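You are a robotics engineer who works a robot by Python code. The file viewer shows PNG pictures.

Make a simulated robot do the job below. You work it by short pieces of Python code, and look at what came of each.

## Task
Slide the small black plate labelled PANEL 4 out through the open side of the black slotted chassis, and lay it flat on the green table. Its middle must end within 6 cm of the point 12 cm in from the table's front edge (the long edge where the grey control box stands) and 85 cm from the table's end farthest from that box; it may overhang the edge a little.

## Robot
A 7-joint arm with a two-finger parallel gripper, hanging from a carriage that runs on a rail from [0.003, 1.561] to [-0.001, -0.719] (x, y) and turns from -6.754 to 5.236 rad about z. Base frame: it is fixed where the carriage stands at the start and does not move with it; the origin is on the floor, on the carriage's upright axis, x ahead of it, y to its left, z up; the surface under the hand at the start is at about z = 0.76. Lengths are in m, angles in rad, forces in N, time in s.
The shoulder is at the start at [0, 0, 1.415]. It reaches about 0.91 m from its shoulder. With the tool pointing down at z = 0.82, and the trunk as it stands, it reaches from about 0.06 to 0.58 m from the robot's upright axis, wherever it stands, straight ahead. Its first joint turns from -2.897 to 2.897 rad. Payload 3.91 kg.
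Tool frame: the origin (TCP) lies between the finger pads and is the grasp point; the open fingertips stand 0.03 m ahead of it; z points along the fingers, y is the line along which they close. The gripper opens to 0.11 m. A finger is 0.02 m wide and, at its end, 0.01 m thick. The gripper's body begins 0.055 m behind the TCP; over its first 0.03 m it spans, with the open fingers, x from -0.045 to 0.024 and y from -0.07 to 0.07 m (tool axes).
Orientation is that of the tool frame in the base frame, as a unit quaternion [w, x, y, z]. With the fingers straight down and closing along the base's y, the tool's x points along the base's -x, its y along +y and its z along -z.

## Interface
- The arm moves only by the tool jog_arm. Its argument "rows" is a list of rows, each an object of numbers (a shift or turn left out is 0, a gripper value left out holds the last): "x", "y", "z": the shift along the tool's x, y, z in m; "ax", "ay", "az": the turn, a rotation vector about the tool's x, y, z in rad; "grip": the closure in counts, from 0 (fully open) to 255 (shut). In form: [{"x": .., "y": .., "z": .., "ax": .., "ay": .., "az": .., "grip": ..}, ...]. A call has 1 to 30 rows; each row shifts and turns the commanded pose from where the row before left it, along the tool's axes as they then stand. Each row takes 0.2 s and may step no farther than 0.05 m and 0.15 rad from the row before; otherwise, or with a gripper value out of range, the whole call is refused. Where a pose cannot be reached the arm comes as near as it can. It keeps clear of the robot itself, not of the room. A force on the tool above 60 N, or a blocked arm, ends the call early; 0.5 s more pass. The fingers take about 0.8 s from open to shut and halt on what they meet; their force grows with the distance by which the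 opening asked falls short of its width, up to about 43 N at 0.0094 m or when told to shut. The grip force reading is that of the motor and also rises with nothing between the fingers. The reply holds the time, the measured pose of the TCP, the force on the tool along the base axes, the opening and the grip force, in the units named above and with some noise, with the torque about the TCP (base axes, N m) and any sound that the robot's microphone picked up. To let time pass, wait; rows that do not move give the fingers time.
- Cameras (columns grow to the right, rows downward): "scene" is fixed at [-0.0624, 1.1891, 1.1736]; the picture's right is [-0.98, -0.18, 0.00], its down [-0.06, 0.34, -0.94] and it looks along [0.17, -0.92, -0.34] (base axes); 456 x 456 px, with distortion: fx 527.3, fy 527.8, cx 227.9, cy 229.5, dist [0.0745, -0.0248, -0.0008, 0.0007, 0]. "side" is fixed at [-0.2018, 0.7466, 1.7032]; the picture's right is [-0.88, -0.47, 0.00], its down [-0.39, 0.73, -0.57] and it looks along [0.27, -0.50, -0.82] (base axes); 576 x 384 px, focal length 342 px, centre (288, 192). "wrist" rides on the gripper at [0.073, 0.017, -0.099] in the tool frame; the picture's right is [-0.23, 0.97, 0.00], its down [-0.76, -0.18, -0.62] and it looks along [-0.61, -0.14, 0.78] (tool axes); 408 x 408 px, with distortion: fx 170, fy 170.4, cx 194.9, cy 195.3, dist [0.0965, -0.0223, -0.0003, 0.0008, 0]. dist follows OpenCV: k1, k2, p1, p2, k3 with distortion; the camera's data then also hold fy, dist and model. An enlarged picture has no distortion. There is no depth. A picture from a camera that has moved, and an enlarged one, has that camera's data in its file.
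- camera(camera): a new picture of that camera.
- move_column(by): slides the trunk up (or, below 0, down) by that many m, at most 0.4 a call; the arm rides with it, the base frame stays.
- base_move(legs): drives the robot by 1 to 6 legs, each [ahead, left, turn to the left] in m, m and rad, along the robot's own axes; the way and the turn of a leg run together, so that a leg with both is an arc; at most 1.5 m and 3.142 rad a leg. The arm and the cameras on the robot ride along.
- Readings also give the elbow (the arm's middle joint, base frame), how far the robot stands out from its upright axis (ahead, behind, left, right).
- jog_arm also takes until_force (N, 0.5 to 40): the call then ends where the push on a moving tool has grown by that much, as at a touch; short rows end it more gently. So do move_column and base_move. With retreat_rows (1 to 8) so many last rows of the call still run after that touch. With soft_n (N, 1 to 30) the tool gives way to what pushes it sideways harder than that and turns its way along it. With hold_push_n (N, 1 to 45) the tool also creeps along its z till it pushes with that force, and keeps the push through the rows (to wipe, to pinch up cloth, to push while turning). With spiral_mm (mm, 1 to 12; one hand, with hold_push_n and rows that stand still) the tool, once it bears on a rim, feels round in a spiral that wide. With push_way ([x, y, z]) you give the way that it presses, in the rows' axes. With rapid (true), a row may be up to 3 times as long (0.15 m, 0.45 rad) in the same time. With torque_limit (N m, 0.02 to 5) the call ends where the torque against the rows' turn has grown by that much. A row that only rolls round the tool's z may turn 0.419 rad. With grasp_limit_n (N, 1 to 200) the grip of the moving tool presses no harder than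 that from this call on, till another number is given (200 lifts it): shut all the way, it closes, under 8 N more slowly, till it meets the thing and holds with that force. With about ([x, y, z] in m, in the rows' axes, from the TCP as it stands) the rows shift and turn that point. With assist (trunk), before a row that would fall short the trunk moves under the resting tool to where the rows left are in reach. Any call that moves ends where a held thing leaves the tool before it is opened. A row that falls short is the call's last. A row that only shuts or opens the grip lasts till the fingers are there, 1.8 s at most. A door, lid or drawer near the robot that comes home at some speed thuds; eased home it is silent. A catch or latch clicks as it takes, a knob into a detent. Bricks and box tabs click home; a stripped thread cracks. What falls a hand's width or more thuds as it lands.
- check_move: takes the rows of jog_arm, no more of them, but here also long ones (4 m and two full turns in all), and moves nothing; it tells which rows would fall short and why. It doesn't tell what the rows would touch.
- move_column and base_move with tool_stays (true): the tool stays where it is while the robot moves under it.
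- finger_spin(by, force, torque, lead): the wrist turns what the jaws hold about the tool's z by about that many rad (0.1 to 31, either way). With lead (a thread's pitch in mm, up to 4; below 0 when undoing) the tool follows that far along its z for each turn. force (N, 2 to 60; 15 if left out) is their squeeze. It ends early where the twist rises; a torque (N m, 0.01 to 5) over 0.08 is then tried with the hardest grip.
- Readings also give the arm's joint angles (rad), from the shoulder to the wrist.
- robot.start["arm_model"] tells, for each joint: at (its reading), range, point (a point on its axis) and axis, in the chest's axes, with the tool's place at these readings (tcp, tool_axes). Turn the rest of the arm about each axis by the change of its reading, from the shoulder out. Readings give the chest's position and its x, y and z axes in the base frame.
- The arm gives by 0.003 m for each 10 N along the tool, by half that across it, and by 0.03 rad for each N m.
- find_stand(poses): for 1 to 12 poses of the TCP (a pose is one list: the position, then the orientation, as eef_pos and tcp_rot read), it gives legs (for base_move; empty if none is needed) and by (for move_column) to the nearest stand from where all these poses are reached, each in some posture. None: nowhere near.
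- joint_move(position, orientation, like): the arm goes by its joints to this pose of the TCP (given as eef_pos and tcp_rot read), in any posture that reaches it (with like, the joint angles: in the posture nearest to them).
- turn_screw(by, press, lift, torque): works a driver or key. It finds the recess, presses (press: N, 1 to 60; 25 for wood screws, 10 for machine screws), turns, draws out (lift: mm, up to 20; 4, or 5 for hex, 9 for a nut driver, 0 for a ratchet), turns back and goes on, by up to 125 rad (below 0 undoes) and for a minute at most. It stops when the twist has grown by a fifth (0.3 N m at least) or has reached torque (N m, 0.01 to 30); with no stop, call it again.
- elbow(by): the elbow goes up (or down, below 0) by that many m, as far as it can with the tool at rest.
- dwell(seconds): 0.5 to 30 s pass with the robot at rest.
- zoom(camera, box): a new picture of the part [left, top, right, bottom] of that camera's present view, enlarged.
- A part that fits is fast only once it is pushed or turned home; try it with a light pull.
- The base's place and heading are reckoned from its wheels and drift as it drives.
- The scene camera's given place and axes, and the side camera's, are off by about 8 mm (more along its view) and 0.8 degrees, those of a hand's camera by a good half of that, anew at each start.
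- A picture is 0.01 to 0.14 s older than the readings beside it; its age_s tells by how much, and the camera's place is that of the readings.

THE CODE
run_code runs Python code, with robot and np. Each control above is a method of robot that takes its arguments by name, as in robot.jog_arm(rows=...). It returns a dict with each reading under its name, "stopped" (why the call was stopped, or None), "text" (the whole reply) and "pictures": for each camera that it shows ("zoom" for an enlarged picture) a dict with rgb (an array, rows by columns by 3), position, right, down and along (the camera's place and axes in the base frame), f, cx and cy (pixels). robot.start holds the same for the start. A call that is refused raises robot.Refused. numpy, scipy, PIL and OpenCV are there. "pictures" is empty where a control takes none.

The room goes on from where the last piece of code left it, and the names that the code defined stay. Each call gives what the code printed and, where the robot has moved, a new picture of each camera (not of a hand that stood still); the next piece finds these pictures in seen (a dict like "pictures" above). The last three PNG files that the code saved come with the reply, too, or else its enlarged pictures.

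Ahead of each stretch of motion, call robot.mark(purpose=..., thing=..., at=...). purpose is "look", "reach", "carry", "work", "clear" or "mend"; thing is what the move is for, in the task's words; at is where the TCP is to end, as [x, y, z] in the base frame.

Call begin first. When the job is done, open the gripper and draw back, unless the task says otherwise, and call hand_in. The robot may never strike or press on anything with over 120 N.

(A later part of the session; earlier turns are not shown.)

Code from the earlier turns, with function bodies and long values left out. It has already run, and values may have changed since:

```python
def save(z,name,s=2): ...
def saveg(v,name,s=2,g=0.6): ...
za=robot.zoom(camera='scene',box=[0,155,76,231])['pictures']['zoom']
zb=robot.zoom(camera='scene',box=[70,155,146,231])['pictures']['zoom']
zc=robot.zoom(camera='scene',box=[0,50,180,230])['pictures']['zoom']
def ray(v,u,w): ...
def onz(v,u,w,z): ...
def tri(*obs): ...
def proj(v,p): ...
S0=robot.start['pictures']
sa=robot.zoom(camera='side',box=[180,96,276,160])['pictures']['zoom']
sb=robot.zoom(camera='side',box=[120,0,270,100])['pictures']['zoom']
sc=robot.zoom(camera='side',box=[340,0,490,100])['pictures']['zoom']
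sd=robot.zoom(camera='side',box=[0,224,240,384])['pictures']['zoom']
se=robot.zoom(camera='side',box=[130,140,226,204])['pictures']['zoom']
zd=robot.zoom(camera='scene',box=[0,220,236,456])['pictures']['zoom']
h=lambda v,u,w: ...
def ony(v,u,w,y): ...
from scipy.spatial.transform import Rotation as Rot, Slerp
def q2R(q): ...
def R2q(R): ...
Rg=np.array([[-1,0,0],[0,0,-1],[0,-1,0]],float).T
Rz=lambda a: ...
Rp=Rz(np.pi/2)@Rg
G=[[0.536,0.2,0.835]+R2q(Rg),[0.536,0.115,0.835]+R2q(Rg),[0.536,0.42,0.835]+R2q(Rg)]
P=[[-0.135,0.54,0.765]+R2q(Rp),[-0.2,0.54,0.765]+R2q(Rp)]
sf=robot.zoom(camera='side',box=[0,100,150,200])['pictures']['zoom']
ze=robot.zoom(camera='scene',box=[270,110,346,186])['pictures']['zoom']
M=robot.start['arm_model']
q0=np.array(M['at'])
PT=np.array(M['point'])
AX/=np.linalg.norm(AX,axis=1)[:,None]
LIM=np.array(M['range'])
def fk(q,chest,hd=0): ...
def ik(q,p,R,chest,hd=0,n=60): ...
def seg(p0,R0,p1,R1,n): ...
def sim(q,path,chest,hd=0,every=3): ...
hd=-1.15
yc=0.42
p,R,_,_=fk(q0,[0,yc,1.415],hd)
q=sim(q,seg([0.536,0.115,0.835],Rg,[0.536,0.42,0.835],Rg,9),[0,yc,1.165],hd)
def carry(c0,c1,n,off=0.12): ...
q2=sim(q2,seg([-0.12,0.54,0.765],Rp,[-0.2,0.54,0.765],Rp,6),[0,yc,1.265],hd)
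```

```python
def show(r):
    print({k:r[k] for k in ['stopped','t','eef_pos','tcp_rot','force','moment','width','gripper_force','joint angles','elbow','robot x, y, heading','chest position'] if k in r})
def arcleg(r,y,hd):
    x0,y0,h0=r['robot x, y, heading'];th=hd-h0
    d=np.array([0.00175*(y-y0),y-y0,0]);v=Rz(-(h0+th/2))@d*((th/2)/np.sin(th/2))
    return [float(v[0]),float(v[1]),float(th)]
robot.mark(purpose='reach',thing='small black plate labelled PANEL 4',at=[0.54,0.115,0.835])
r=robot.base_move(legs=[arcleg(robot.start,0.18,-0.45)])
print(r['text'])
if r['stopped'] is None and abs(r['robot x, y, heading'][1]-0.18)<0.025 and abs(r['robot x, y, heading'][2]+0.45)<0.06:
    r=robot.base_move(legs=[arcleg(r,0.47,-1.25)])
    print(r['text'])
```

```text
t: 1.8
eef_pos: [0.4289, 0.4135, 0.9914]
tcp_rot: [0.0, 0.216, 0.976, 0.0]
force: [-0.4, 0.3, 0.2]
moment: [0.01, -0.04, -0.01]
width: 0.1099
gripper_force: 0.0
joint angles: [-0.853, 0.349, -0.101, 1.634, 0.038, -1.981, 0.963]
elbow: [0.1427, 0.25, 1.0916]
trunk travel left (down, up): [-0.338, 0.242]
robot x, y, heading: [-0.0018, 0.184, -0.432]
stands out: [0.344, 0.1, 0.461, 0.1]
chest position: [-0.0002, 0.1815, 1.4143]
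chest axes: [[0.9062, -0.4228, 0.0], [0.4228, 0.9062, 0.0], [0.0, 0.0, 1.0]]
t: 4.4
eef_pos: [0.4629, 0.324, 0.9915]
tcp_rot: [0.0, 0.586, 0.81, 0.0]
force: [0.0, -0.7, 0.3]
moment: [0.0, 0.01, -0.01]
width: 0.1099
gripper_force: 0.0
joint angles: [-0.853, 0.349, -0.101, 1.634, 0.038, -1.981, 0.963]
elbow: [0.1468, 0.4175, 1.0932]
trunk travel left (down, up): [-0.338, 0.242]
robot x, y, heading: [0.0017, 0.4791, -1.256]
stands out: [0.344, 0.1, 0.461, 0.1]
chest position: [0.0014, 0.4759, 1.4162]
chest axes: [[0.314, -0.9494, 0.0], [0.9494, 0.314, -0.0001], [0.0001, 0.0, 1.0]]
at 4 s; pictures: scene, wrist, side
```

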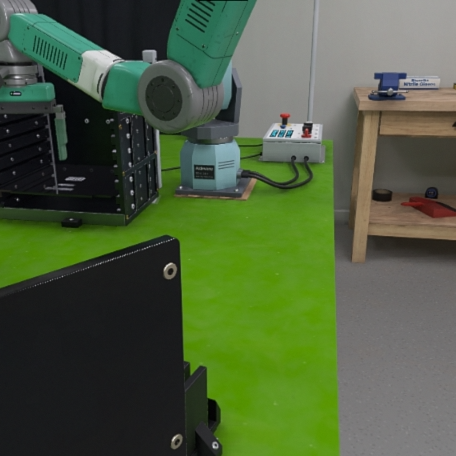

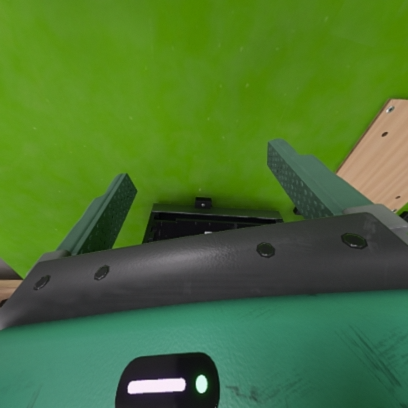

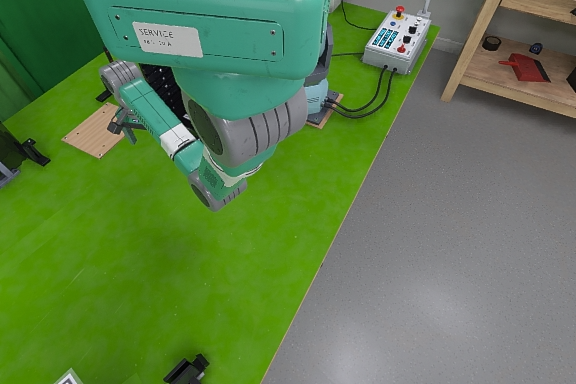

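```python
W1=seen['wrist']; r1=r
zf=robot.zoom(camera='scene',box=[30,155,106,231])['pictures']['zoom']
wa=robot.zoom(camera='wrist',box=[135,130,305,300])['pictures']['zoom']
wb=robot.zoom(camera='wrist',box=[290,90,408,208])['pictures']['zoom']
saveg(zf,'a.png');saveg(wa,'b.png');saveg(wb,'c.png')
def mkrows(p,R,path,grip=None):
    rows=[];p=np.array(p,float)
    for i,(p1,R1) in enumerate(path):
        d=R.T@(np.array(p1)-p);a=Rot.from_matrix(R.T@R1).as_rotvec()
        row=dict(zip(['x','y','z','ax','ay','az'],[float(x) for x in np.r_[d,a]]))
        if grip is not None: row['grip']=int(grip[i] if hasattr(grip,'__len__') else grip)
        rows.append(row);p=np.array(p1);R=R1
    return rows
ch=r['chest position'];hd=np.arctan2(r['chest axes'][0][1],r['chest axes'][0][0])
pc=np.array(r['eef_pos']);Rc=q2R(r['tcp_rot'])
print(fk(r['joint angles'],ch,hd)[:2],Rc)
pg=np.array([0.54,0.215,1.07])
n=14;path=[]
s=Slerp([0,1],Rot.from_matrix([Rc,Rg]))
w0=pc-0.205*Rc[:,2];w1=pg-0.205*Rg[:,2]
for t in np.arange(1,n+1)/n:
    R=s(t).as_matrix();u=1-(1-t)**1.4
    path.append((w0+(w1-w0)*np.array([t,t,u])+0.205*R[:,2],R))
sim(q0,path,ch,hd,1)
rows=mkrows(pc,Rc,path,grip=np.linspace(12,170,n))
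print(robot.check_move(rows=rows)['text'])
print(max(np.linalg.norm([x['ax'],x['ay'],x['az']]) for x in rows))
```

```text
(array([0.4641, 0.3233, 0.9928]), array([[-0.3142,  0.9494,  0.0003],
       [ 0.9494,  0.3142,  0.0004],
       [ 0.0003,  0.0004, -1.    ]])) [[-0.3129  0.9498  0.    ]
 [ 0.9498  0.3129  0.    ]
 [ 0.      0.     -1.    ]]
[0.455 0.311 0.98 ] [-0.83  0.34 -0.15  1.6  -0.07 -1.98  0.88] 0.0 [0.145 0.418 1.094]
[0.449 0.297 0.973] [-0.81  0.35 -0.2   1.56 -0.17 -1.97  0.8 ] 0.0 [0.146 0.416 1.094]
[0.444 0.283 0.968] [-0.79  0.35 -0.25  1.53 -0.28 -1.96  0.72] 0.0 [0.146 0.415 1.095]
[0.441 0.269 0.966] [-0.78  0.36 -0.3   1.49 -0.38 -1.95  0.65] 0.0 [0.148 0.413 1.096]
[0.441 0.256 0.968] [-0.76  0.37 -0.34  1.45 -0.47 -1.93  0.58] 0.0 [0.15  0.411 1.098]
[0.443 0.243 0.972] [-0.75  0.38 -0.39  1.4  -0.57 -1.91  0.51] 0.0 [0.153 0.408 1.1  ]
[0.447 0.232 0.978] [-0.74  0.4  -0.44  1.36 -0.66 -1.89  0.45] 0.0 [0.157 0.406 1.102]
[0.454 0.223 0.987] [-0.73  0.42 -0.49  1.32 -0.75 -1.86  0.4 ] 0.0 [0.161 0.403 1.105]
[0.463 0.215 0.997] [-0.72  0.44 -0.54  1.27 -0.83 -1.84  0.34] 0.0 [0.166 0.401 1.108]
[0.475 0.21  1.009] [-0.71  0.46 -0.59  1.23 -0.91 -1.81  0.29] 0.0 [0.172 0.398 1.112]
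[0.488 0.207 1.023] [-0.71  0.49 -0.63  1.18 -0.98 -1.79  0.24] 0.0 [0.179 0.396 1.116]
[0.504 0.207 1.037] [-0.71  0.51 -0.68  1.14 -1.05 -1.76  0.19] 0.0 [0.185 0.393 1.121]
[0.521 0.21  1.053] [-0.72  0.54 -0.73  1.09 -1.11 -1.73  0.14] 0.0 [0.193 0.391 1.126]
[0.54  0.215 1.07 ] [-0.72  0.57 -0.78  1.05 -1.17 -1.7   0.08] 0.0 [0.201 0.39  1.132]
every row is in reach
0.1372507929032653
at 4 s; pictures: scene, wrist, side, a.png, b.png, c.png
```

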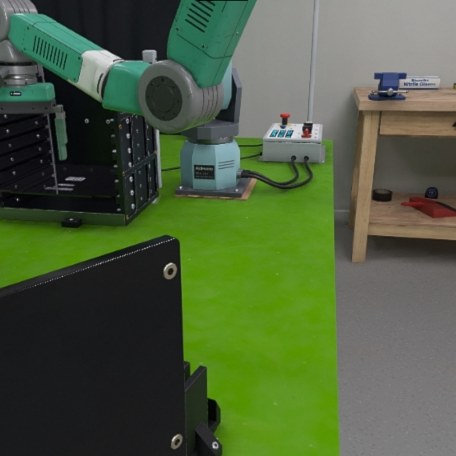

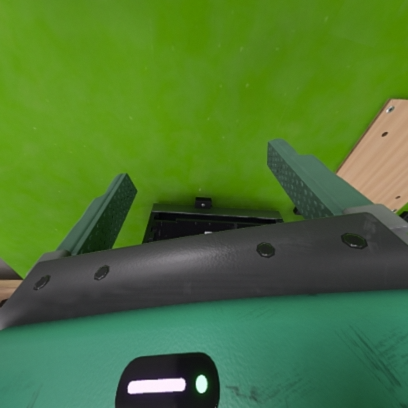

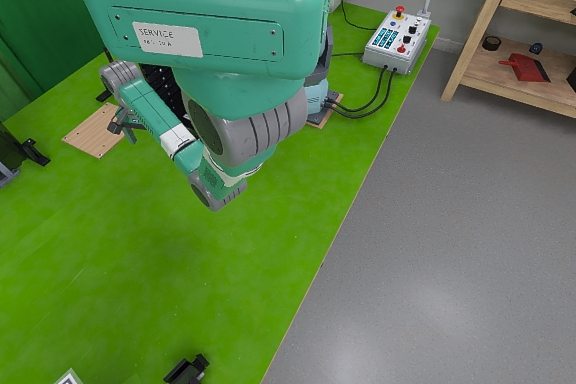

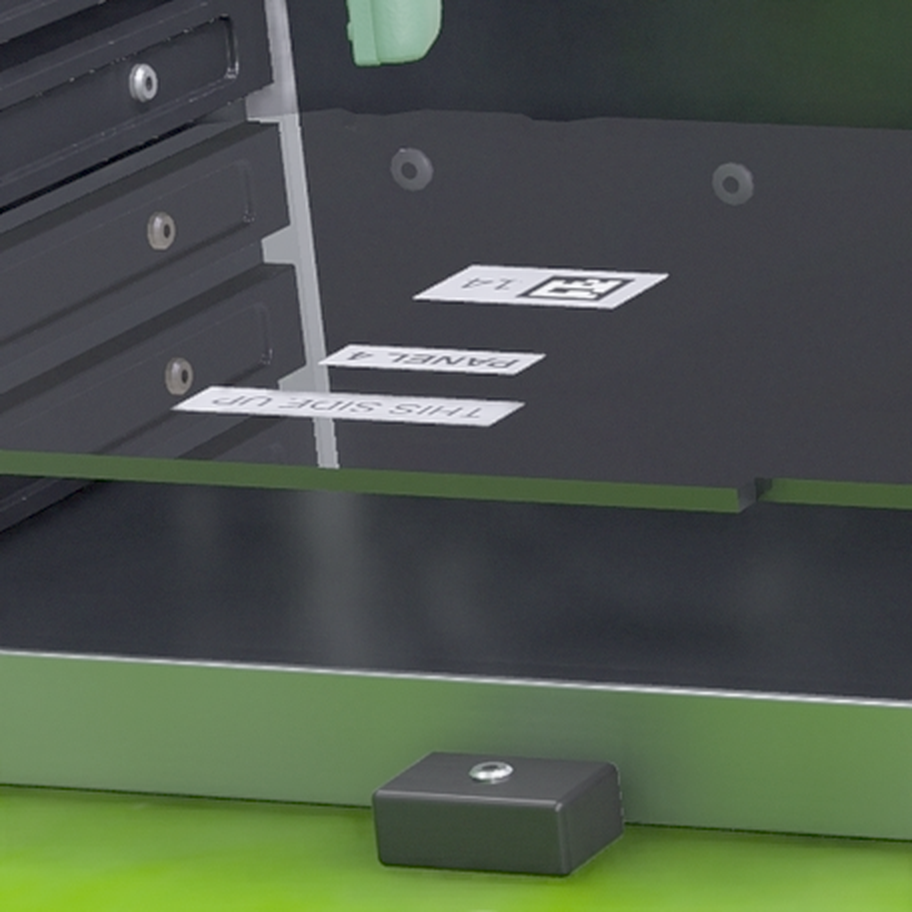

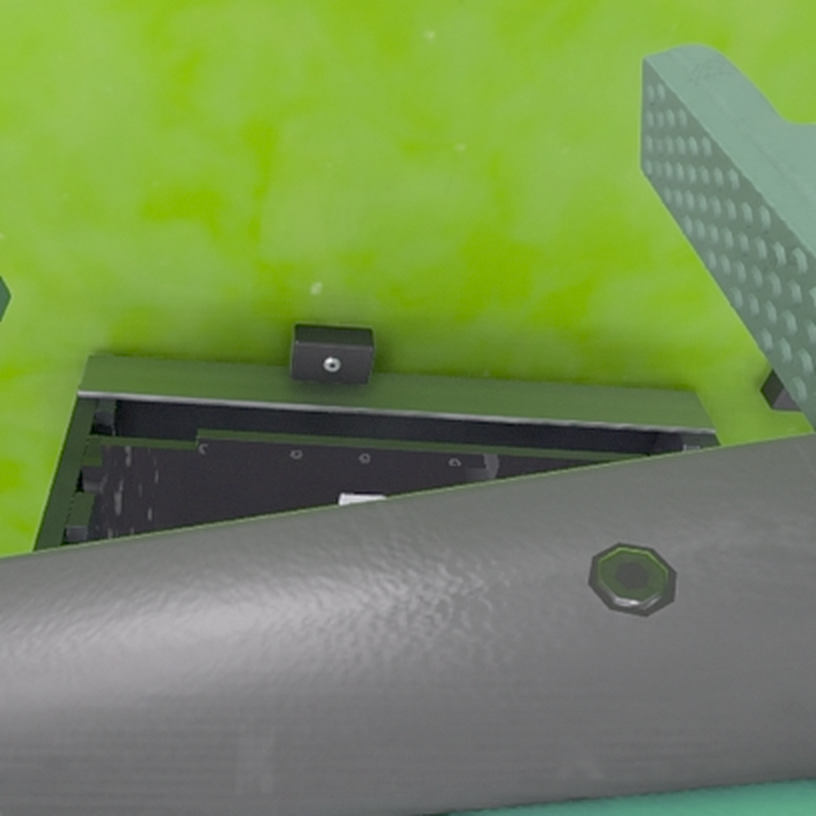

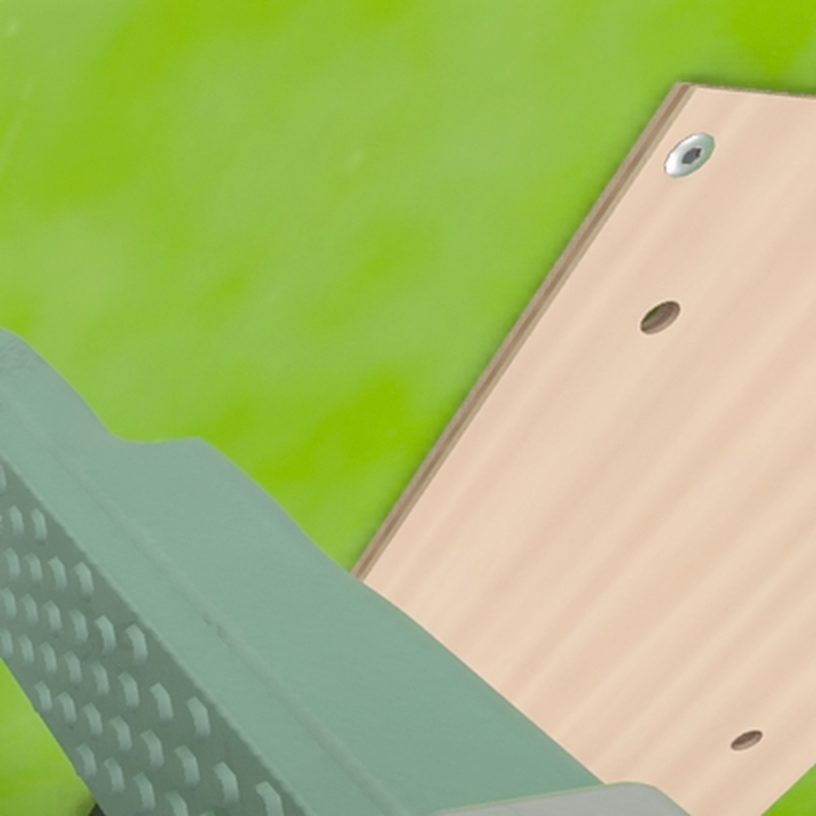

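```python
print('stop',tri(h(zf,491,771),h(wa,332,364)),tri(h(sa,228,521),h(wa,332,364)))
print('tab corner',tri(h(zf,738,489),h(wa,197,440)))
print('lip corner',tri(h(zb,655,716),h(wa,80,393)),onz(*h(wa,717,432),0.791),onz(*h(wa,80,393),0.791))
print('label',tri(h(zf,491,426),h(wa,340,493)))
print('wood',tri(h(sf,770,422),h(wb,689,155)),tri(h(sf,796,352),h(wb,660,317)),tri(h(sf,990,180),h(wb,746,740)))
pg=np.array([0.54,0.215,1.08])
path=[]
for t in np.arange(1,n+1)/n:
    path.append((pc+(pg-pc)*np.array([t**1.3,1-(1-t)**1.5,t**2]),s(t).as_matrix()))
rows=mkrows(pc,Rc,path,grip=np.linspace(12,170,n))
c=robot.check_move(rows=rows)['text'];print(c)
if 'every row' in c:
    r=robot.jog_arm(rows=rows);show(r)
    r2=r;W2=r['pictures'].get('wrist') or robot.camera(camera='wrist')['pictures']['wrist']
    wc=robot.zoom(camera='wrist',box=[204,0,408,204])['pictures']['zoom']
    wd=robot.zoom(camera='wrist',box=[100,0,304,204])['pictures']['zoom']
    saveg(wc,'a.png');saveg(wd,'b.png')
    if r['stopped'] is None and r['elbow'][2]>1.085:
        r=robot.move_column(by=-0.225);show(r)
```

```text
stop (array([0.5016, 0.1191, 0.7746]), [0.0002, 0.0002]) (array([0.5003, 0.1234, 0.7752]), [0.003, 0.003])
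tab corner (array([0.4402, 0.1274, 0.8378]), [0.0019, 0.0019])
lip corner (array([0.3775, 0.1016, 0.7883]), [0.001, 0.001]) [0.7017 0.1048 0.791 ] [0.3774 0.1032 0.791 ]
label (array([0.5063, 0.0946, 0.8364]), [0.0007, 0.0007])
wood (array([0.7778, 0.3481, 0.7658]), [0.0028, 0.0028]) (array([0.7945, 0.3116, 0.7706]), [0.0029, 0.0029]) (array([0.4103, 0.4092, 1.1252]), [0.0111, 0.0111])
every row is in reach
{'stopped': None, 't': 7.9, 'eef_pos': [0.5414, 0.2129, 1.0789], 'tcp_rot': [0.001, 0.001, -0.706, 0.708], 'force': [0.6, 0.7, 0.0], 'moment': [0.0, 0.01, 0.0], 'width': 0.0369, 'gripper_force': 0.0, 'joint angles': [-0.646, 0.62, -0.93, 1.084, -1.072, -1.754, 0.075], 'elbow': [0.2019, 0.3727, 1.139], 'robot x, y, heading': [0.0018, 0.4794, -1.256], 'chest position': [0.0016, 0.4762, 1.4162]}
{'stopped': None, 't': 11.0, 'eef_pos': [0.5412, 0.2134, 0.8546], 'tcp_rot': [-0.001, 0.0, 0.707, -0.707], 'force': [0.7, -0.7, -0.7], 'moment': [0.01, -0.01, -0.02], 'width': 0.0369, 'gripper_force': 0.1, 'joint angles': [-0.642, 0.618, -0.934, 1.089, -1.07, -1.758, 0.073], 'elbow': [0.2023, 0.3732, 0.9136], 'robot x, y, heading': [0.0018, 0.4794, -1.256], 'chest position': [0.0012, 0.4768, 1.1907]}
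at 11 s; pictures: scene, wrist, side, a.png, b.png
```

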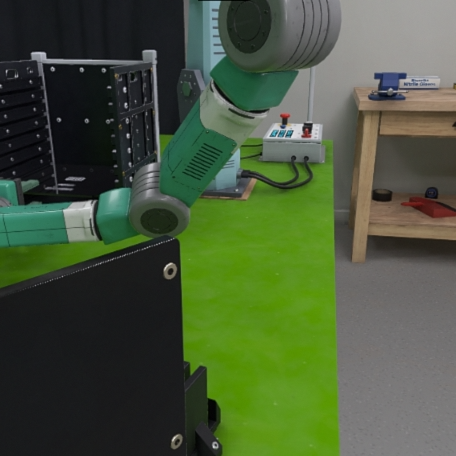

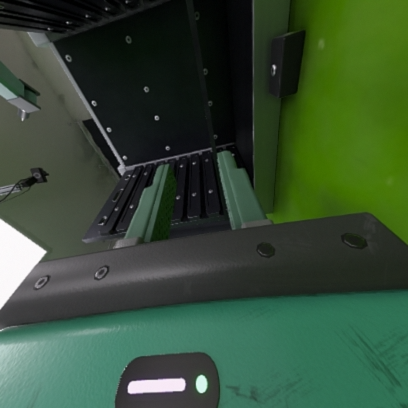

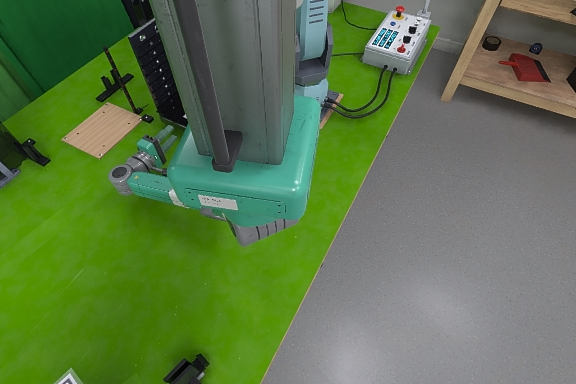

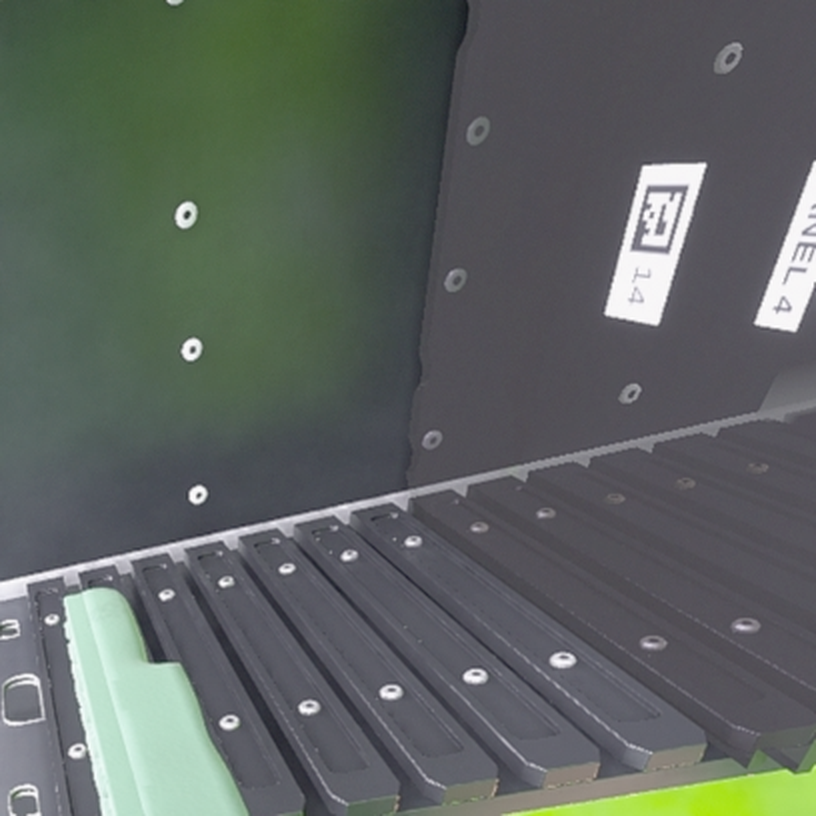

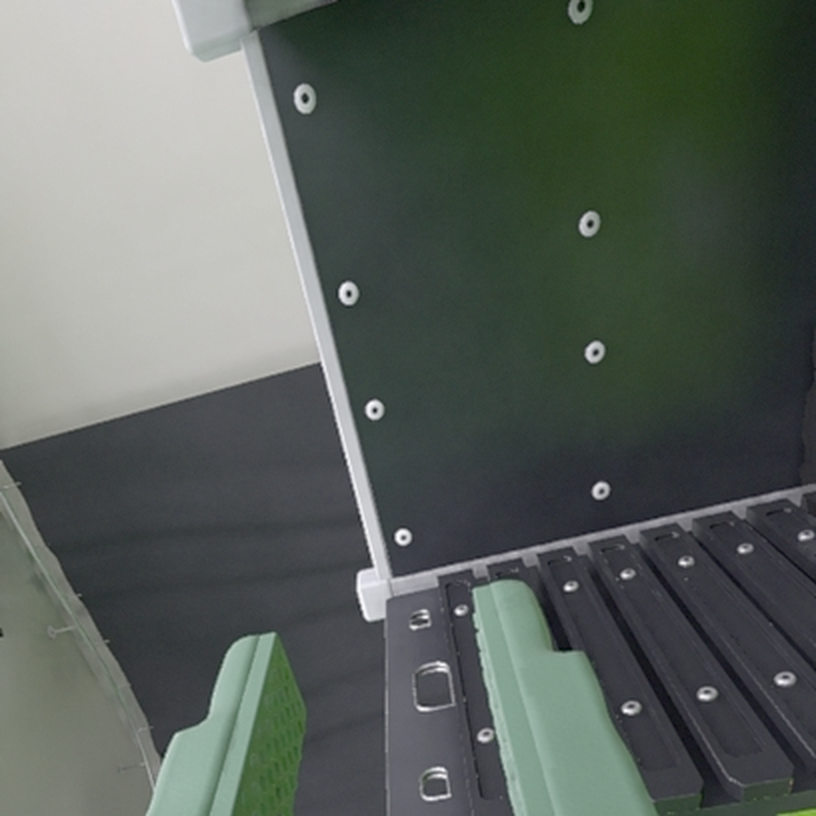

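```python
r3=r;W3=seen['wrist']
we=robot.zoom(camera='wrist',box=[50,0,290,240])['pictures']['zoom']
wf=robot.zoom(camera='wrist',box=[160,120,280,240])['pictures']['zoom']
sg=robot.zoom(camera='side',box=[105,95,201,159])['pictures']['zoom']
saveg(we,'a.png');saveg(wf,'b.png');saveg(sg,'c.png')
print(we['position'],wf['position'],wc['position'],wd['position'])
```

```text
[0.4676 0.3135 0.8385] [0.4676 0.3135 0.8385] [0.4681 0.3128 1.0631] [0.4681 0.3128 1.0631]
at 11 s; pictures: a.png, b.png, c.png
```

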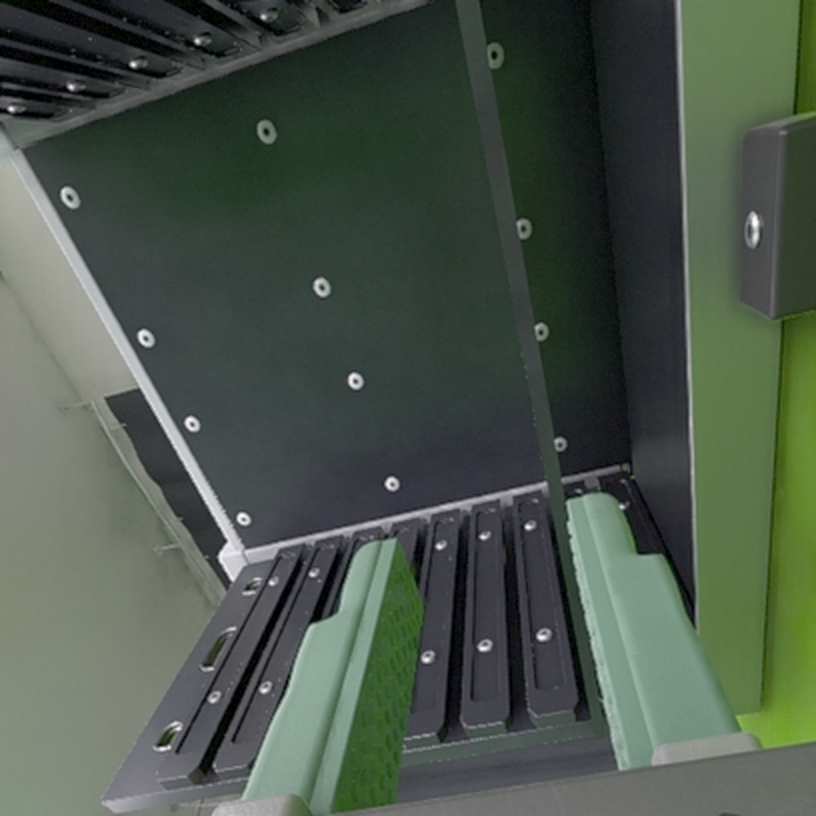

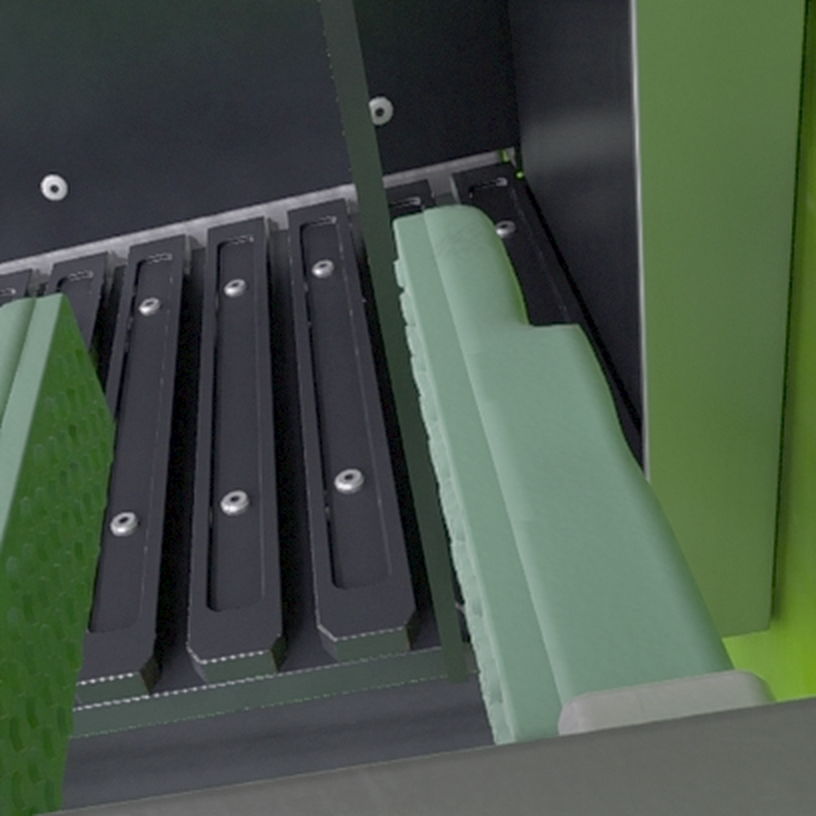

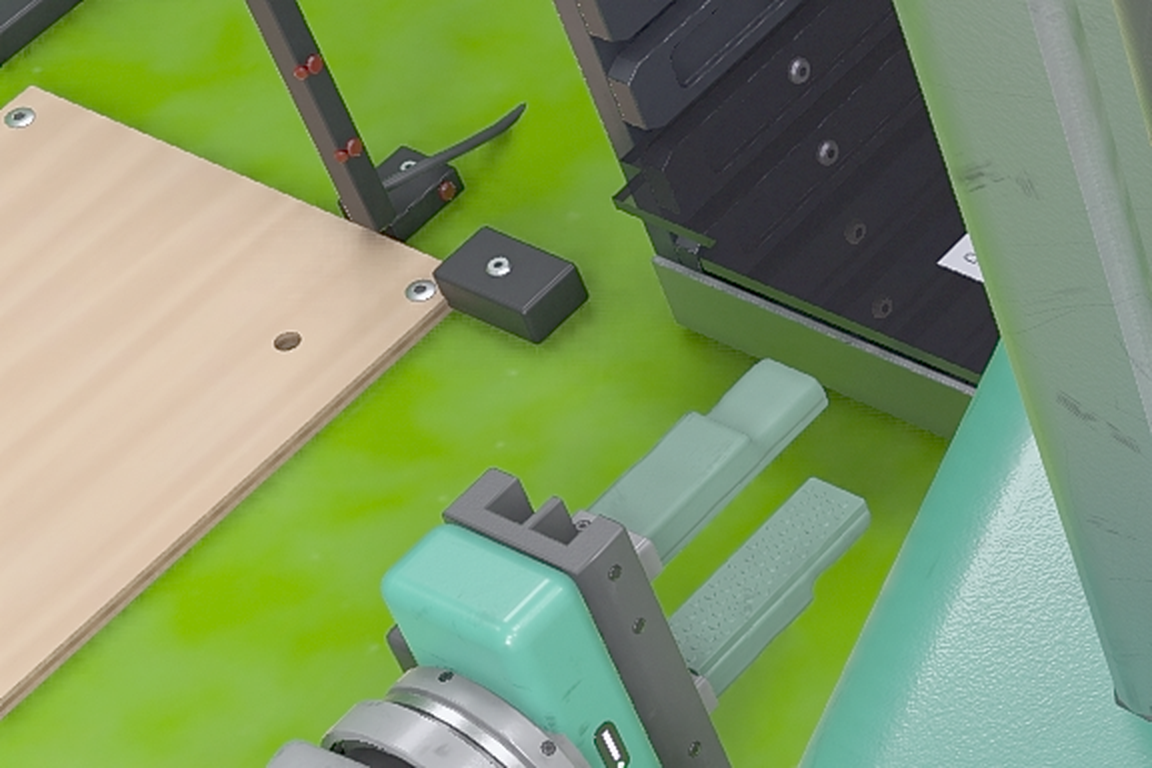

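```python
from scipy.optimize import least_squares
r0=robot.start
V={'za':(za,'scene',r0),'zb':(zb,'scene',r0),'zc':(zc,'scene',r0),'zd':(zd,'scene',r0),'ze':(ze,'scene',r0),'zf':(zf,'scene',r1),
   'sa':(sa,'side',r0),'sb':(sb,'side',r0),'sc':(sc,'side',r0),'sd':(sd,'side',r0),'se':(se,'side',r0),'sf':(sf,'side',r0),'sg':(sg,'side',r3),
   'wa':(wa,'wrist',r1),'wb':(wb,'wrist',r1),'wc':(wc,'wrist',r2),'wd':(wd,'wrist',r2),'we':(we,'wrist',r3),'wf':(wf,'wrist',r3)}
O={'T1':dict(wd=(305,98),we=(70,197),sb=(975,207)),'T2':dict(wd=(349,293),we=(146,338),sb=(819,160)),
'T3':dict(wd=(375,410),we=(193,424),sb=(706,124)),'T4':dict(wd=(403,537),we=(244,519),sb=(559,80),zc=(268,100)),
'M1':dict(wd=(580,8),we=(267,131)),'M2':dict(wd=(590,223),we=(322,287)),'M3':dict(wd=(595,352),we=(356,381),sb=(754,392)),
'M4':dict(wd=(601,491),we=(392,484),sb=(619,347),zc=(295,354)),
'7b':dict(wc=(413,541),wf=(323,268),sb=(543,571),za=(497,81)),'7f':dict(wc=(563,660),wf=(349,480),sb=(377,720),za=(174,222)),
'6b':dict(wc=(350,555),wf=(235,287),sb=(527,513)),'6f':dict(wc=(475,676),wf=(235,502),sb=(357,662),za=(150,59)),
'5b':dict(wc=(287,568),wf=(149,306),sb=(511,454)),'5f':dict(wc=(391,691),wf=(124,523),sb=(336,603)),
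'1b':dict(wc=(52,620),we=(274,581),sb=(438,185),zc=(161,166)),'1f':dict(wc=(78,751),we=(215,697),sb=(241,334),zc=(11,189)),
'stop':dict(we=(752,229),wa=(332,364),zf=(491,771),sa=(228,521)),
'L1':dict(zf=(475,265),wc=(605,317),sa=(282,36)),'L2':dict(zf=(668,274),wc=(641,164)),'L3':dict(zf=(612,308),wc=(707,163)),'L4':dict(zf=(414,298),wc=(658,325)),
'U3':dict(zf=(491,426),wa=(340,493)),'U4':dict(zf=(173,408),sg=(937,263)),
'tabR':dict(zf=(738,489),wa=(197,440)),'tabL':dict(za=(131,436),sg=(699,257)),
'lipR':dict(zb=(655,716),wa=(80,393),sa=(590,598)),'lipL':dict(wa=(717,432),sg=(654,259)),
'footR':dict(zb=(660,851),wa=(92,355),sa=(601,658)),'footL':dict(wa=(697,392),sg=(675,320),wf=(770,629)),
'wood1':dict(sf=(770,422),wb=(689,155)),'wood2':dict(sf=(796,352),wb=(660,317)),
'gold':dict(zb=(682,748),sa=(617,599)),'gold2':dict(zc=(777,315),sb=(1085,462)),
'hold1':dict(zd=(797,572),sd=(922,685)),'hold2':dict(zd=(732,553),sd=(895,653)),
'tcorner':dict(ze=(750,360),sc=(775,208)),'box1':dict(ze=(590,350),sc=(531,442)),'box2':dict(ze=(630,609),sc=(533,548)),'box3':dict(ze=(52,155),sc=(399,79)),
't_s1':dict(zc=(390,415),se=(353,544)),'t_s2':dict(zc=(427,416),se=(397,564)),
't_h1':dict(zc=(514,351),se=(528,462)),'t_h2':dict(zc=(541,342),se=(594,389),wa=(632,578),sg=(695,749)),'t_h4':dict(zc=(624,312),se=(808,152),sg=(615,572)),
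't_lo+':dict(wf=(393,219),sg=(866,502)),'t_lo-':dict(sg=(812,477)),'t_up+':dict(wf=(62,294)),'t_up-':dict(wf=(114,425)),'t_o+':dict(wa=(643,60)),'t_o-':dict(wa=(641,167))}
V['w0']=(S0['wrist'],'wrist',r0)
O['t_h1']['w0']=(354*2+.5,241*2+.5);O['t_h4']['w0']=(41.5*2+.5,282.5*2+.5)
PRI={'t_lo+':[.01,.0185,.03],'t_lo-':[-.01,.0185,.03],'t_up+':[.01,-.0185,.03],'t_up-':[-.01,-.0185,.03],'t_o+':[.01,.055,.03],'t_o-':[-.01,.055,.03]}
ONTABLE=['footR','footL','tcorner']
def drift(x,r):
    if r is r0: return np.eye(3),np.zeros(3)
    c=np.array([0,0.477,0]);D=Rz(x[20]);return D,c-D@c+np.array([x[18],x[19],0])
def camfix(x,v,kind,r):
    C=np.array([v['right'],v['down'],v['along']]).T;p=np.array(v['position']);i={'scene':0,'side':6,'wrist':12}[kind]
    p=p+C@x[i:i+3];C=C@Rot.from_rotvec(x[i+3:i+6]).as_matrix()
    if kind=='wrist':
        D,t=drift(x,r);p=D@p+t;C=D@C
    o={k:v[k] for k in v if k!='rgb'};o.update(position=p,right=C[:,0],down=C[:,1],along=C[:,2]);return o
SIG=np.array([.005,.005,.008,.009,.009,.009]*2+[.003,.003,.004,.005,.005,.005]+[.001,.005,.01,.004])
def bundle(extra=None):
    names=list(O);P0=[]
    for k in names:
        if k in PRI:P0.append(PRI[k])
        elif k.startswith('t_'):P0.append([0.02,0,-0.06])
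        else:P0.append(tri(*[h(V[a][0],*b) for a,b in O[k].items()])[0])
    def res(x):
        cams={a:camfix(x,*V[a]) for a in V};Pn=dict(zip(names,x[22:].reshape(-1,3)));e=[x[:22]/SIG]
        for k in names:
            for a,b in O[k].items():
                p=Pn[k]
                if k.startswith('t_'):
                    rr=V[a][2];D,t=drift(x,rr);p=D@(q2R(rr['tcp_rot'])@p+rr['eef_pos'])+t
                c=cams[a];d=np.linalg.norm(p-c['position'])
                sg_=np.hypot(0.8,c['f']*0.0006/d)
                e.append((proj(c,p)-np.array(h(0,*b)[1:]))/sg_)
            if k in PRI:e.append((Pn[k]-PRI[k])/0.001)
        e.append([(Pn[k][2]-0.76-x[21])/0.0008 for k in ONTABLE])
        if extra:e.append(extra(x,cams,Pn))
        return np.concatenate(e)
    sol=least_squares(res,np.r_[np.zeros(22),np.ravel(P0)],loss='soft_l1',x_scale=0.005,max_nfev=40)
    return sol,dict(zip(names,sol.x[22:].reshape(-1,3)))
sol,Pn=bundle();X=sol.x
print(sol.cost,len(sol.fun),np.abs(sol.fun).max());print(X[:18].reshape(3,6),X[18:22])
D,t=drift(X,r3);toR=lambda p:D.T@(p-t)
for k in Pn:print(k,Pn[k] if k.startswith('t_') else toR(Pn[k]))
```

```text
18.490053344992713 297 2.0616363658701444
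[[-0.0001  0.0017 -0.0099  0.0021  0.0029  0.0009]
 [ 0.0011 -0.0093 -0.0005 -0.0022  0.0008 -0.0038]
 [-0.0006 -0.0007  0.0082 -0.0049 -0.0003  0.0041]] [-0.0007  0.0042 -0.0019  0.0011]
T1 [ 0.4282 -0.1545  1.0902]
T2 [ 0.5081 -0.1543  1.0898]
T3 [ 0.5685 -0.1551  1.0897]
T4 [ 0.6484 -0.1543  1.0897]
M1 [ 0.4279 -0.1566  0.9601]
M2 [ 0.5078 -0.1546  0.9598]
M3 [ 0.5682 -0.1544  0.9597]
M4 [ 0.648  -0.1536  0.9597]
7b [ 0.6802 -0.0967  0.8564]
7f [0.6801 0.0354 0.8565]
6b [ 0.6802 -0.0967  0.8904]
6f [0.6806 0.0348 0.8905]
5b [ 0.68   -0.0964  0.9245]
5f [0.6803 0.035  0.9246]
1b [ 0.6803 -0.0969  1.0608]
1f [0.6803 0.0351 1.061 ]
stop [0.5001 0.1194 0.7772]
L1 [ 0.5638 -0.0167  0.8398]
L2 [ 0.5193 -0.0165  0.8406]
L3 [0.5195 0.0108 0.8401]
L4 [0.5636 0.0103 0.8399]
U3 [0.5035 0.0989 0.8403]
U4 [0.5702 0.098  0.8403]
tabR [0.4394 0.1289 0.84  ]
tabL [0.635  0.1299 0.8401]
lipR [0.3774 0.1007 0.7896]
lipL [0.6997 0.0996 0.7866]
footR [0.3784 0.1002 0.7615]
footL [0.699  0.1014 0.7608]
wood1 [0.7746 0.3421 0.7677]
wood2 [0.7935 0.3052 0.7704]
gold [0.376  0.0907 0.7801]
gold2 [ 0.3773 -0.148   0.9877]
hold1 [0.0415 0.7377 0.8523]
hold2 [0.0608 0.7328 0.8527]
tcorner [-0.097  -1.0908  0.7611]
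box1 [-0.0459 -0.6332  0.8453]
box2 [-0.0619 -0.6628  0.7645]
box3 [ 0.1398 -0.9639  0.8453]
t_s1 [-0.0056  0.0708 -0.048 ]
t_s2 [ 0.0055  0.0705 -0.048 ]
t_h1 [ 0.023   0.0449 -0.0629]
t_h2 [ 0.0231  0.0249 -0.0638]
t_h4 [ 0.023  -0.0468 -0.0629]
t_lo+ [0.0101 0.0185 0.0298]
t_lo- [-0.0098  0.0186  0.0302]
t_up+ [ 0.0098 -0.0203  0.0296]
t_up- [-0.0097 -0.02    0.0299]
t_o+ [0.0093 0.0555 0.0295]
t_o- [-0.0098  0.0558  0.0299]
at 11 s; pictures: none, as the robot has not moved
```

```python
C={a:camfix(X,*V[a]) for a in V}
for a,u,w in [('we',457,5),('we',480,5),('wf',321,5),('wf',352,5),('wf',358,195),('wf',386,195)]: print(a,toR(ony(*h(C[a],u,w),0.1337)))
for a,u,w in [('wc',467,20),('wc',456,70),('wc',420,350),('wc',421,378),('wc',410,440),('wc',411,480),('wc',752,752),('sg',613,198),('sg',619,160),('zb',489,488),('zb',561,470),('zb',585,455)]: print(a,u,w,toR(onz(*h(C[a],u,w),0.840)))
cs=camfix(X,S0['side'],'side',r0);cn=camfix(X,S0['scene'],'scene',r0)
for p in [(261,383),(321,264),(385,137)]: print(toR(onz(cs,*p,0.761)))
for p in [(339,455),(336,300),(332,141)]: print(toR(onz(cn,*p,0.761)))
def onx(v,u,w,x):
    o,d=ray(v,u,w); return o+d*(x-o[0])/d[0]
print('upright plate',onx(*h(C['zd'],690,70),0.045),onx(*h(C['zd'],0,293),0.045),'foot',toR(onz(*h(C['sd'],1005,670),0.761)))
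```

```text
we [0.4461 0.1304 0.8399]
we [0.4472 0.1304 0.8354]
wf [0.5222 0.1305 0.8396]
wf [0.5232 0.1305 0.8353]
wf [0.5516 0.1306 0.8394]
wf [0.5527 0.1306 0.8351]
wc 467 20 [ 0.4674 -0.1469  0.84  ]
wc 456 70 [ 0.4831 -0.1508  0.84  ]
wc 420 350 [ 0.5961 -0.1503  0.84  ]
wc 421 378 [ 0.6092 -0.1452  0.84  ]
wc 410 440 [ 0.6427 -0.1483  0.84  ]
wc 411 480 [ 0.6635 -0.141   0.84  ]
wc 752 752 [0.6786 0.1074 0.84  ]
sg 613 198 [0.6756 0.122  0.84  ]
sg 619 160 [0.6853 0.108  0.84  ]
zb 489 488 [0.3984 0.1207 0.84  ]
zb 561 470 [0.3896 0.1069 0.84  ]
zb 585 455 [0.389  0.0965 0.84  ]
[-0.1024  0.6877  0.761 ]
[-0.1009  0.3407  0.761 ]
[-0.0984 -0.2357  0.761 ]
[-0.099   0.7347  0.761 ]
[-0.1     0.3832  0.761 ]
[-0.0951 -1.0648  0.761 ]
upright plate [0.045  0.8163 1.0239] [0.045  1.0472 1.0891] foot [0.0334 0.7119 0.761 ]
at 11 s; pictures: none, as the robot has not moved
```

```python
pc=np.array([0.5410,0.2137,0.8548]);Rc=Rg
pgr=np.array([0.5378,0.120,0.8376])
path=[(pc+(pgr-pc)*np.array([a,b,a]),Rg) for a,b in [(0.35,0.1),(0.75,0.27),(1,0.46),(1,0.65),(1,0.8),(1,0.92),(1,1)]]
r=robot.jog_arm(rows=mkrows(pc,Rc,path));show(r)
r4=r
wg=robot.zoom(camera='wrist',box=[130,100,280,250])['pictures']['zoom'];saveg(wg,'a.png')
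zg=robot.zoom(camera='scene',box=[15,155,91,231])['pictures']['zoom'];saveg(zg,'b.png')
```

```text
{'stopped': None, 't': 12.8, 'eef_pos': [0.5392, 0.1192, 0.8367], 'tcp_rot': [-0.001, 0.0, 0.707, -0.707], 'force': [0.2, -0.3, 0.3], 'moment': [0.0, 0.03, 0.02], 'width': 0.0369, 'gripper_force': 0.0, 'joint angles': [-0.562, 0.679, -0.902, 0.909, -1.047, -1.564, 0.171], 'elbow': [0.2053, 0.345, 0.927], 'robot x, y, heading': [0.0018, 0.4794, -1.256], 'chest position': [0.0011, 0.4767, 1.1908]}
at 13 s; pictures: scene, wrist, side, a.png, b.png
```

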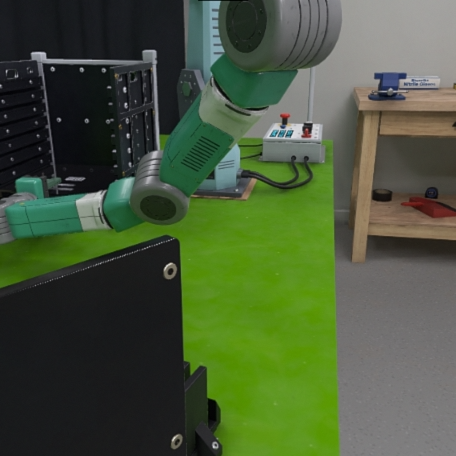

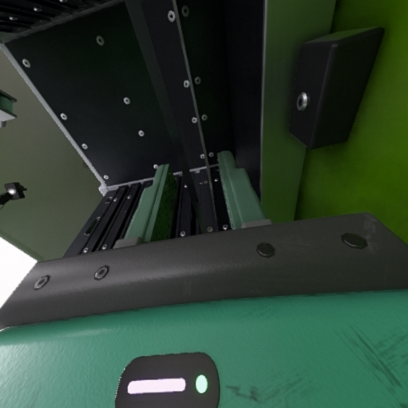

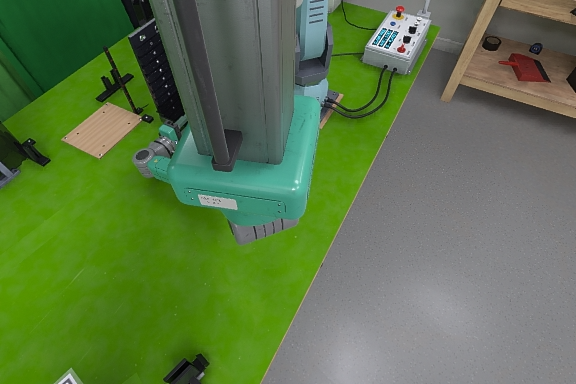

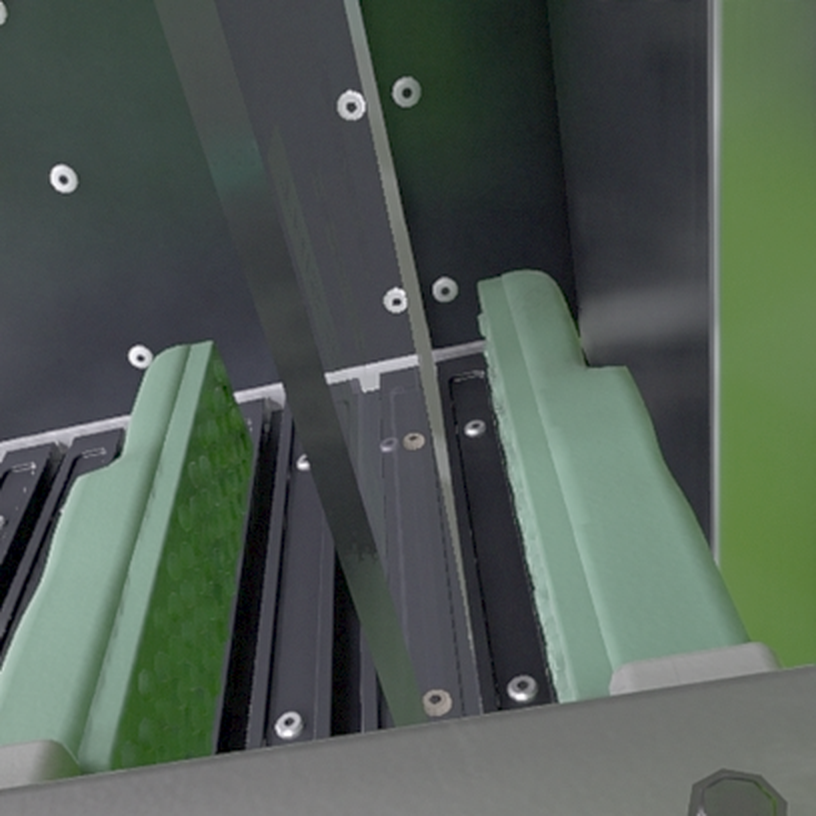

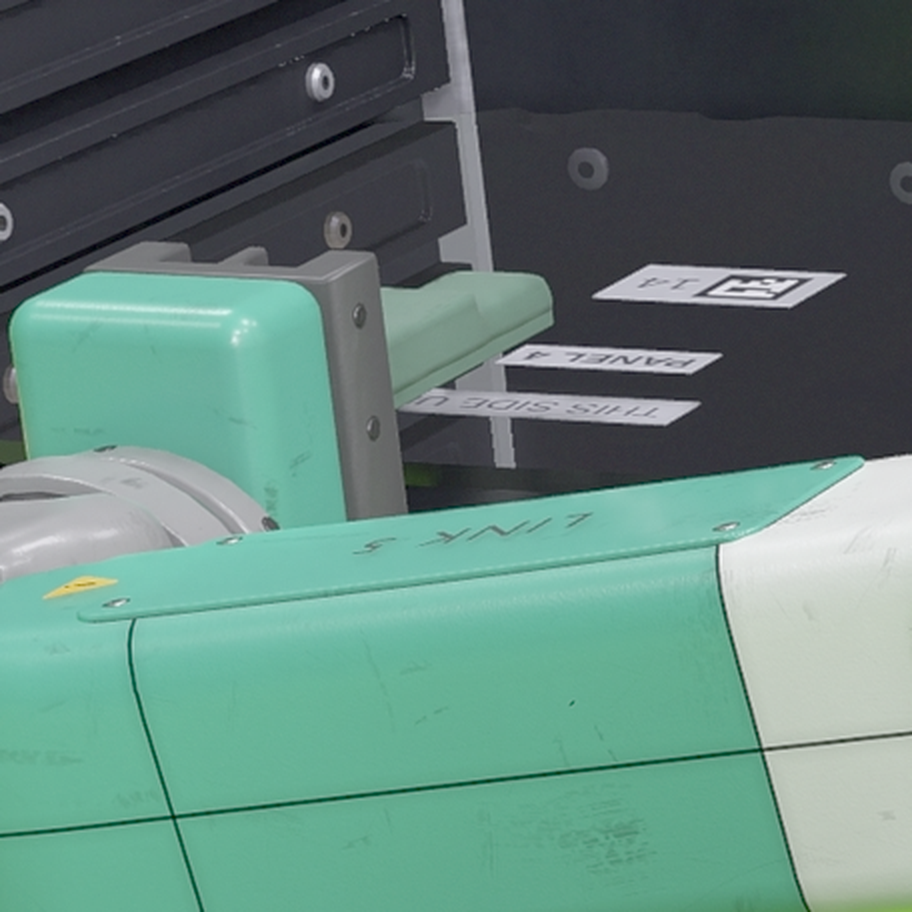

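```python
cg=camfix(X,wg,'wrist',r4)
print([toR(ony(*h(cg,u,w),0.1337)) for u,w in [(156,5),(213,5),(268,380),(326,372)]])
r=robot.jog_arm(rows=[{'grip':255}]);show(r)
if r['stopped'] is None and 0.0005<r['width']<0.007 and np.linalg.norm(r['force'])<15:
    robot.mark(purpose='work',thing='small black plate labelled PANEL 4',at=[0.539,0.405,0.838])
    r=robot.jog_arm(rows=[{'z':-0.005,'y':-0.0005}]*2+[{'z':-0.005}]*3,until_force=20);show(r)
```

```text
[array([0.4823, 0.1304, 0.8413]), array([0.4834, 0.1304, 0.837 ]), array([0.5163, 0.1305, 0.8424]), array([0.5168, 0.1305, 0.8366])]
{'stopped': None, 't': 13.6, 'eef_pos': [0.5393, 0.1194, 0.8372], 'tcp_rot': [0.001, 0.0, -0.706, 0.708], 'force': [-0.3, -0.1, 1.7], 'moment': [-0.06, 0.02, -0.04], 'width': 0.0046, 'gripper_force': 42.7, 'joint angles': [-0.562, 0.679, -0.902, 0.911, -1.047, -1.564, 0.171], 'elbow': [0.2053, 0.345, 0.927], 'robot x, y, heading': [0.0018, 0.4794, -1.256], 'chest position': [0.0012, 0.4768, 1.1908]}
{'stopped': None, 't': 15.0, 'eef_pos': [0.5379, 0.1451, 0.8379], 'tcp_rot': [0.0, 0.0, 0.707, -0.707], 'force': [0.9, -0.5, -3.0], 'moment': [0.07, 0.0, -0.03], 'width': 0.0046, 'gripper_force': 43.0, 'joint angles': [-0.574, 0.648, -0.911, 0.972, -1.061, -1.613, 0.145], 'elbow': [0.2012, 0.3525, 0.9205], 'robot x, y, heading': [0.0018, 0.4794, -1.256], 'chest position': [0.001, 0.4769, 1.1908]}
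at 15 s; pictures: scene, wrist, side
```

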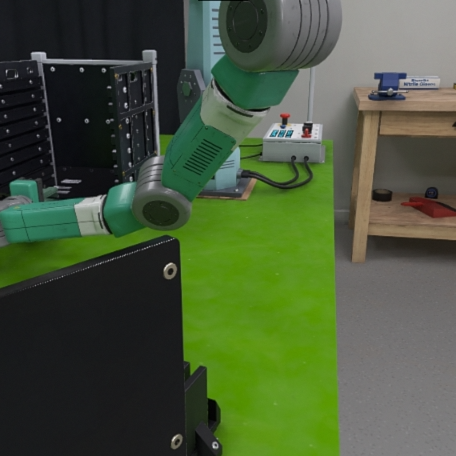

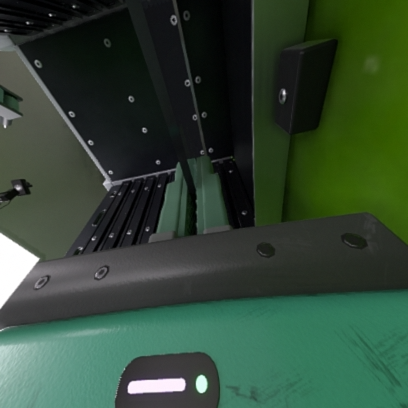

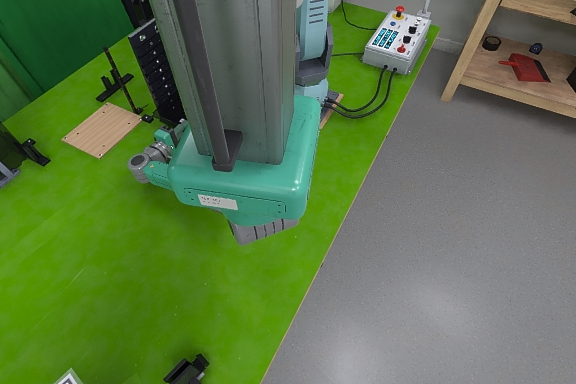

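```python
steps=[0.008,0.014]+[0.018]*7+[0.012]
rest=[0.012,0.016,0.016,0.016,0.016,0.012,0.007]
c=robot.check_move(rows=[{'z':-d} for d in steps+rest])['text'];print(c,sum(steps),sum(rest))
sim(r['joint angles'],seg(r['eef_pos'],Rg,[0.538,0.40,0.838],Rg,9),r['chest position'],hd)
r=robot.jog_arm(rows=[{'z':-d} for d in steps]);show(r)
if 'every row' in c and r['stopped'] is None and np.linalg.norm(r['force'])<10:
    r=robot.jog_arm(rows=[{'z':-d} for d in rest]);show(r)
```

```text
every row is in reach 0.16 0.095
[0.538 0.23  0.838] [-0.68  0.6  -0.93  1.05 -1.07 -1.77  0.12] 0.0 [0.203 0.384 0.911]
[0.538 0.315 0.838] [-0.84  0.6  -0.92  1.05 -1.05 -1.93  0.12] 0.0 [0.215 0.417 0.911]
[0.538 0.4   0.838] [-1.13  0.6  -0.71  0.96 -1.14 -2.01  0.13] 0.0008 [0.227 0.473 0.914]
{'stopped': None, 't': 17.7, 'eef_pos': [0.5368, 0.3065, 0.8367], 'tcp_rot': [0.0, 0.0, -0.706, 0.708], 'force': [-0.1, 0.9, 0.4], 'moment': [-0.09, 0.02, 0.0], 'width': 0.0046, 'gripper_force': 43.2, 'joint angles': [-0.829, 0.599, -0.915, 1.051, -1.066, -1.911, 0.119], 'elbow': [0.2117, 0.4128, 0.9108], 'robot x, y, heading': [0.0018, 0.4794, -1.256], 'chest position': [0.0011, 0.4769, 1.1908]}
{'stopped': None, 't': 19.5, 'eef_pos': [0.5372, 0.3981, 0.8384], 'tcp_rot': [-0.001, 0.001, 0.714, -0.7], 'force': [0.8, -0.7, -2.9], 'moment': [0.59, 0.01, -0.01], 'width': 0.0046, 'gripper_force': 42.8, 'joint angles': [-1.227, 0.555, -0.478, 0.984, -1.274, -1.939, 0.094], 'elbow': [0.2169, 0.4887, 0.9064], 'robot x, y, heading': [0.0018, 0.4794, -1.256], 'chest position': [0.0009, 0.4769, 1.1907]}
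at 20 s; pictures: scene, wrist, side
```

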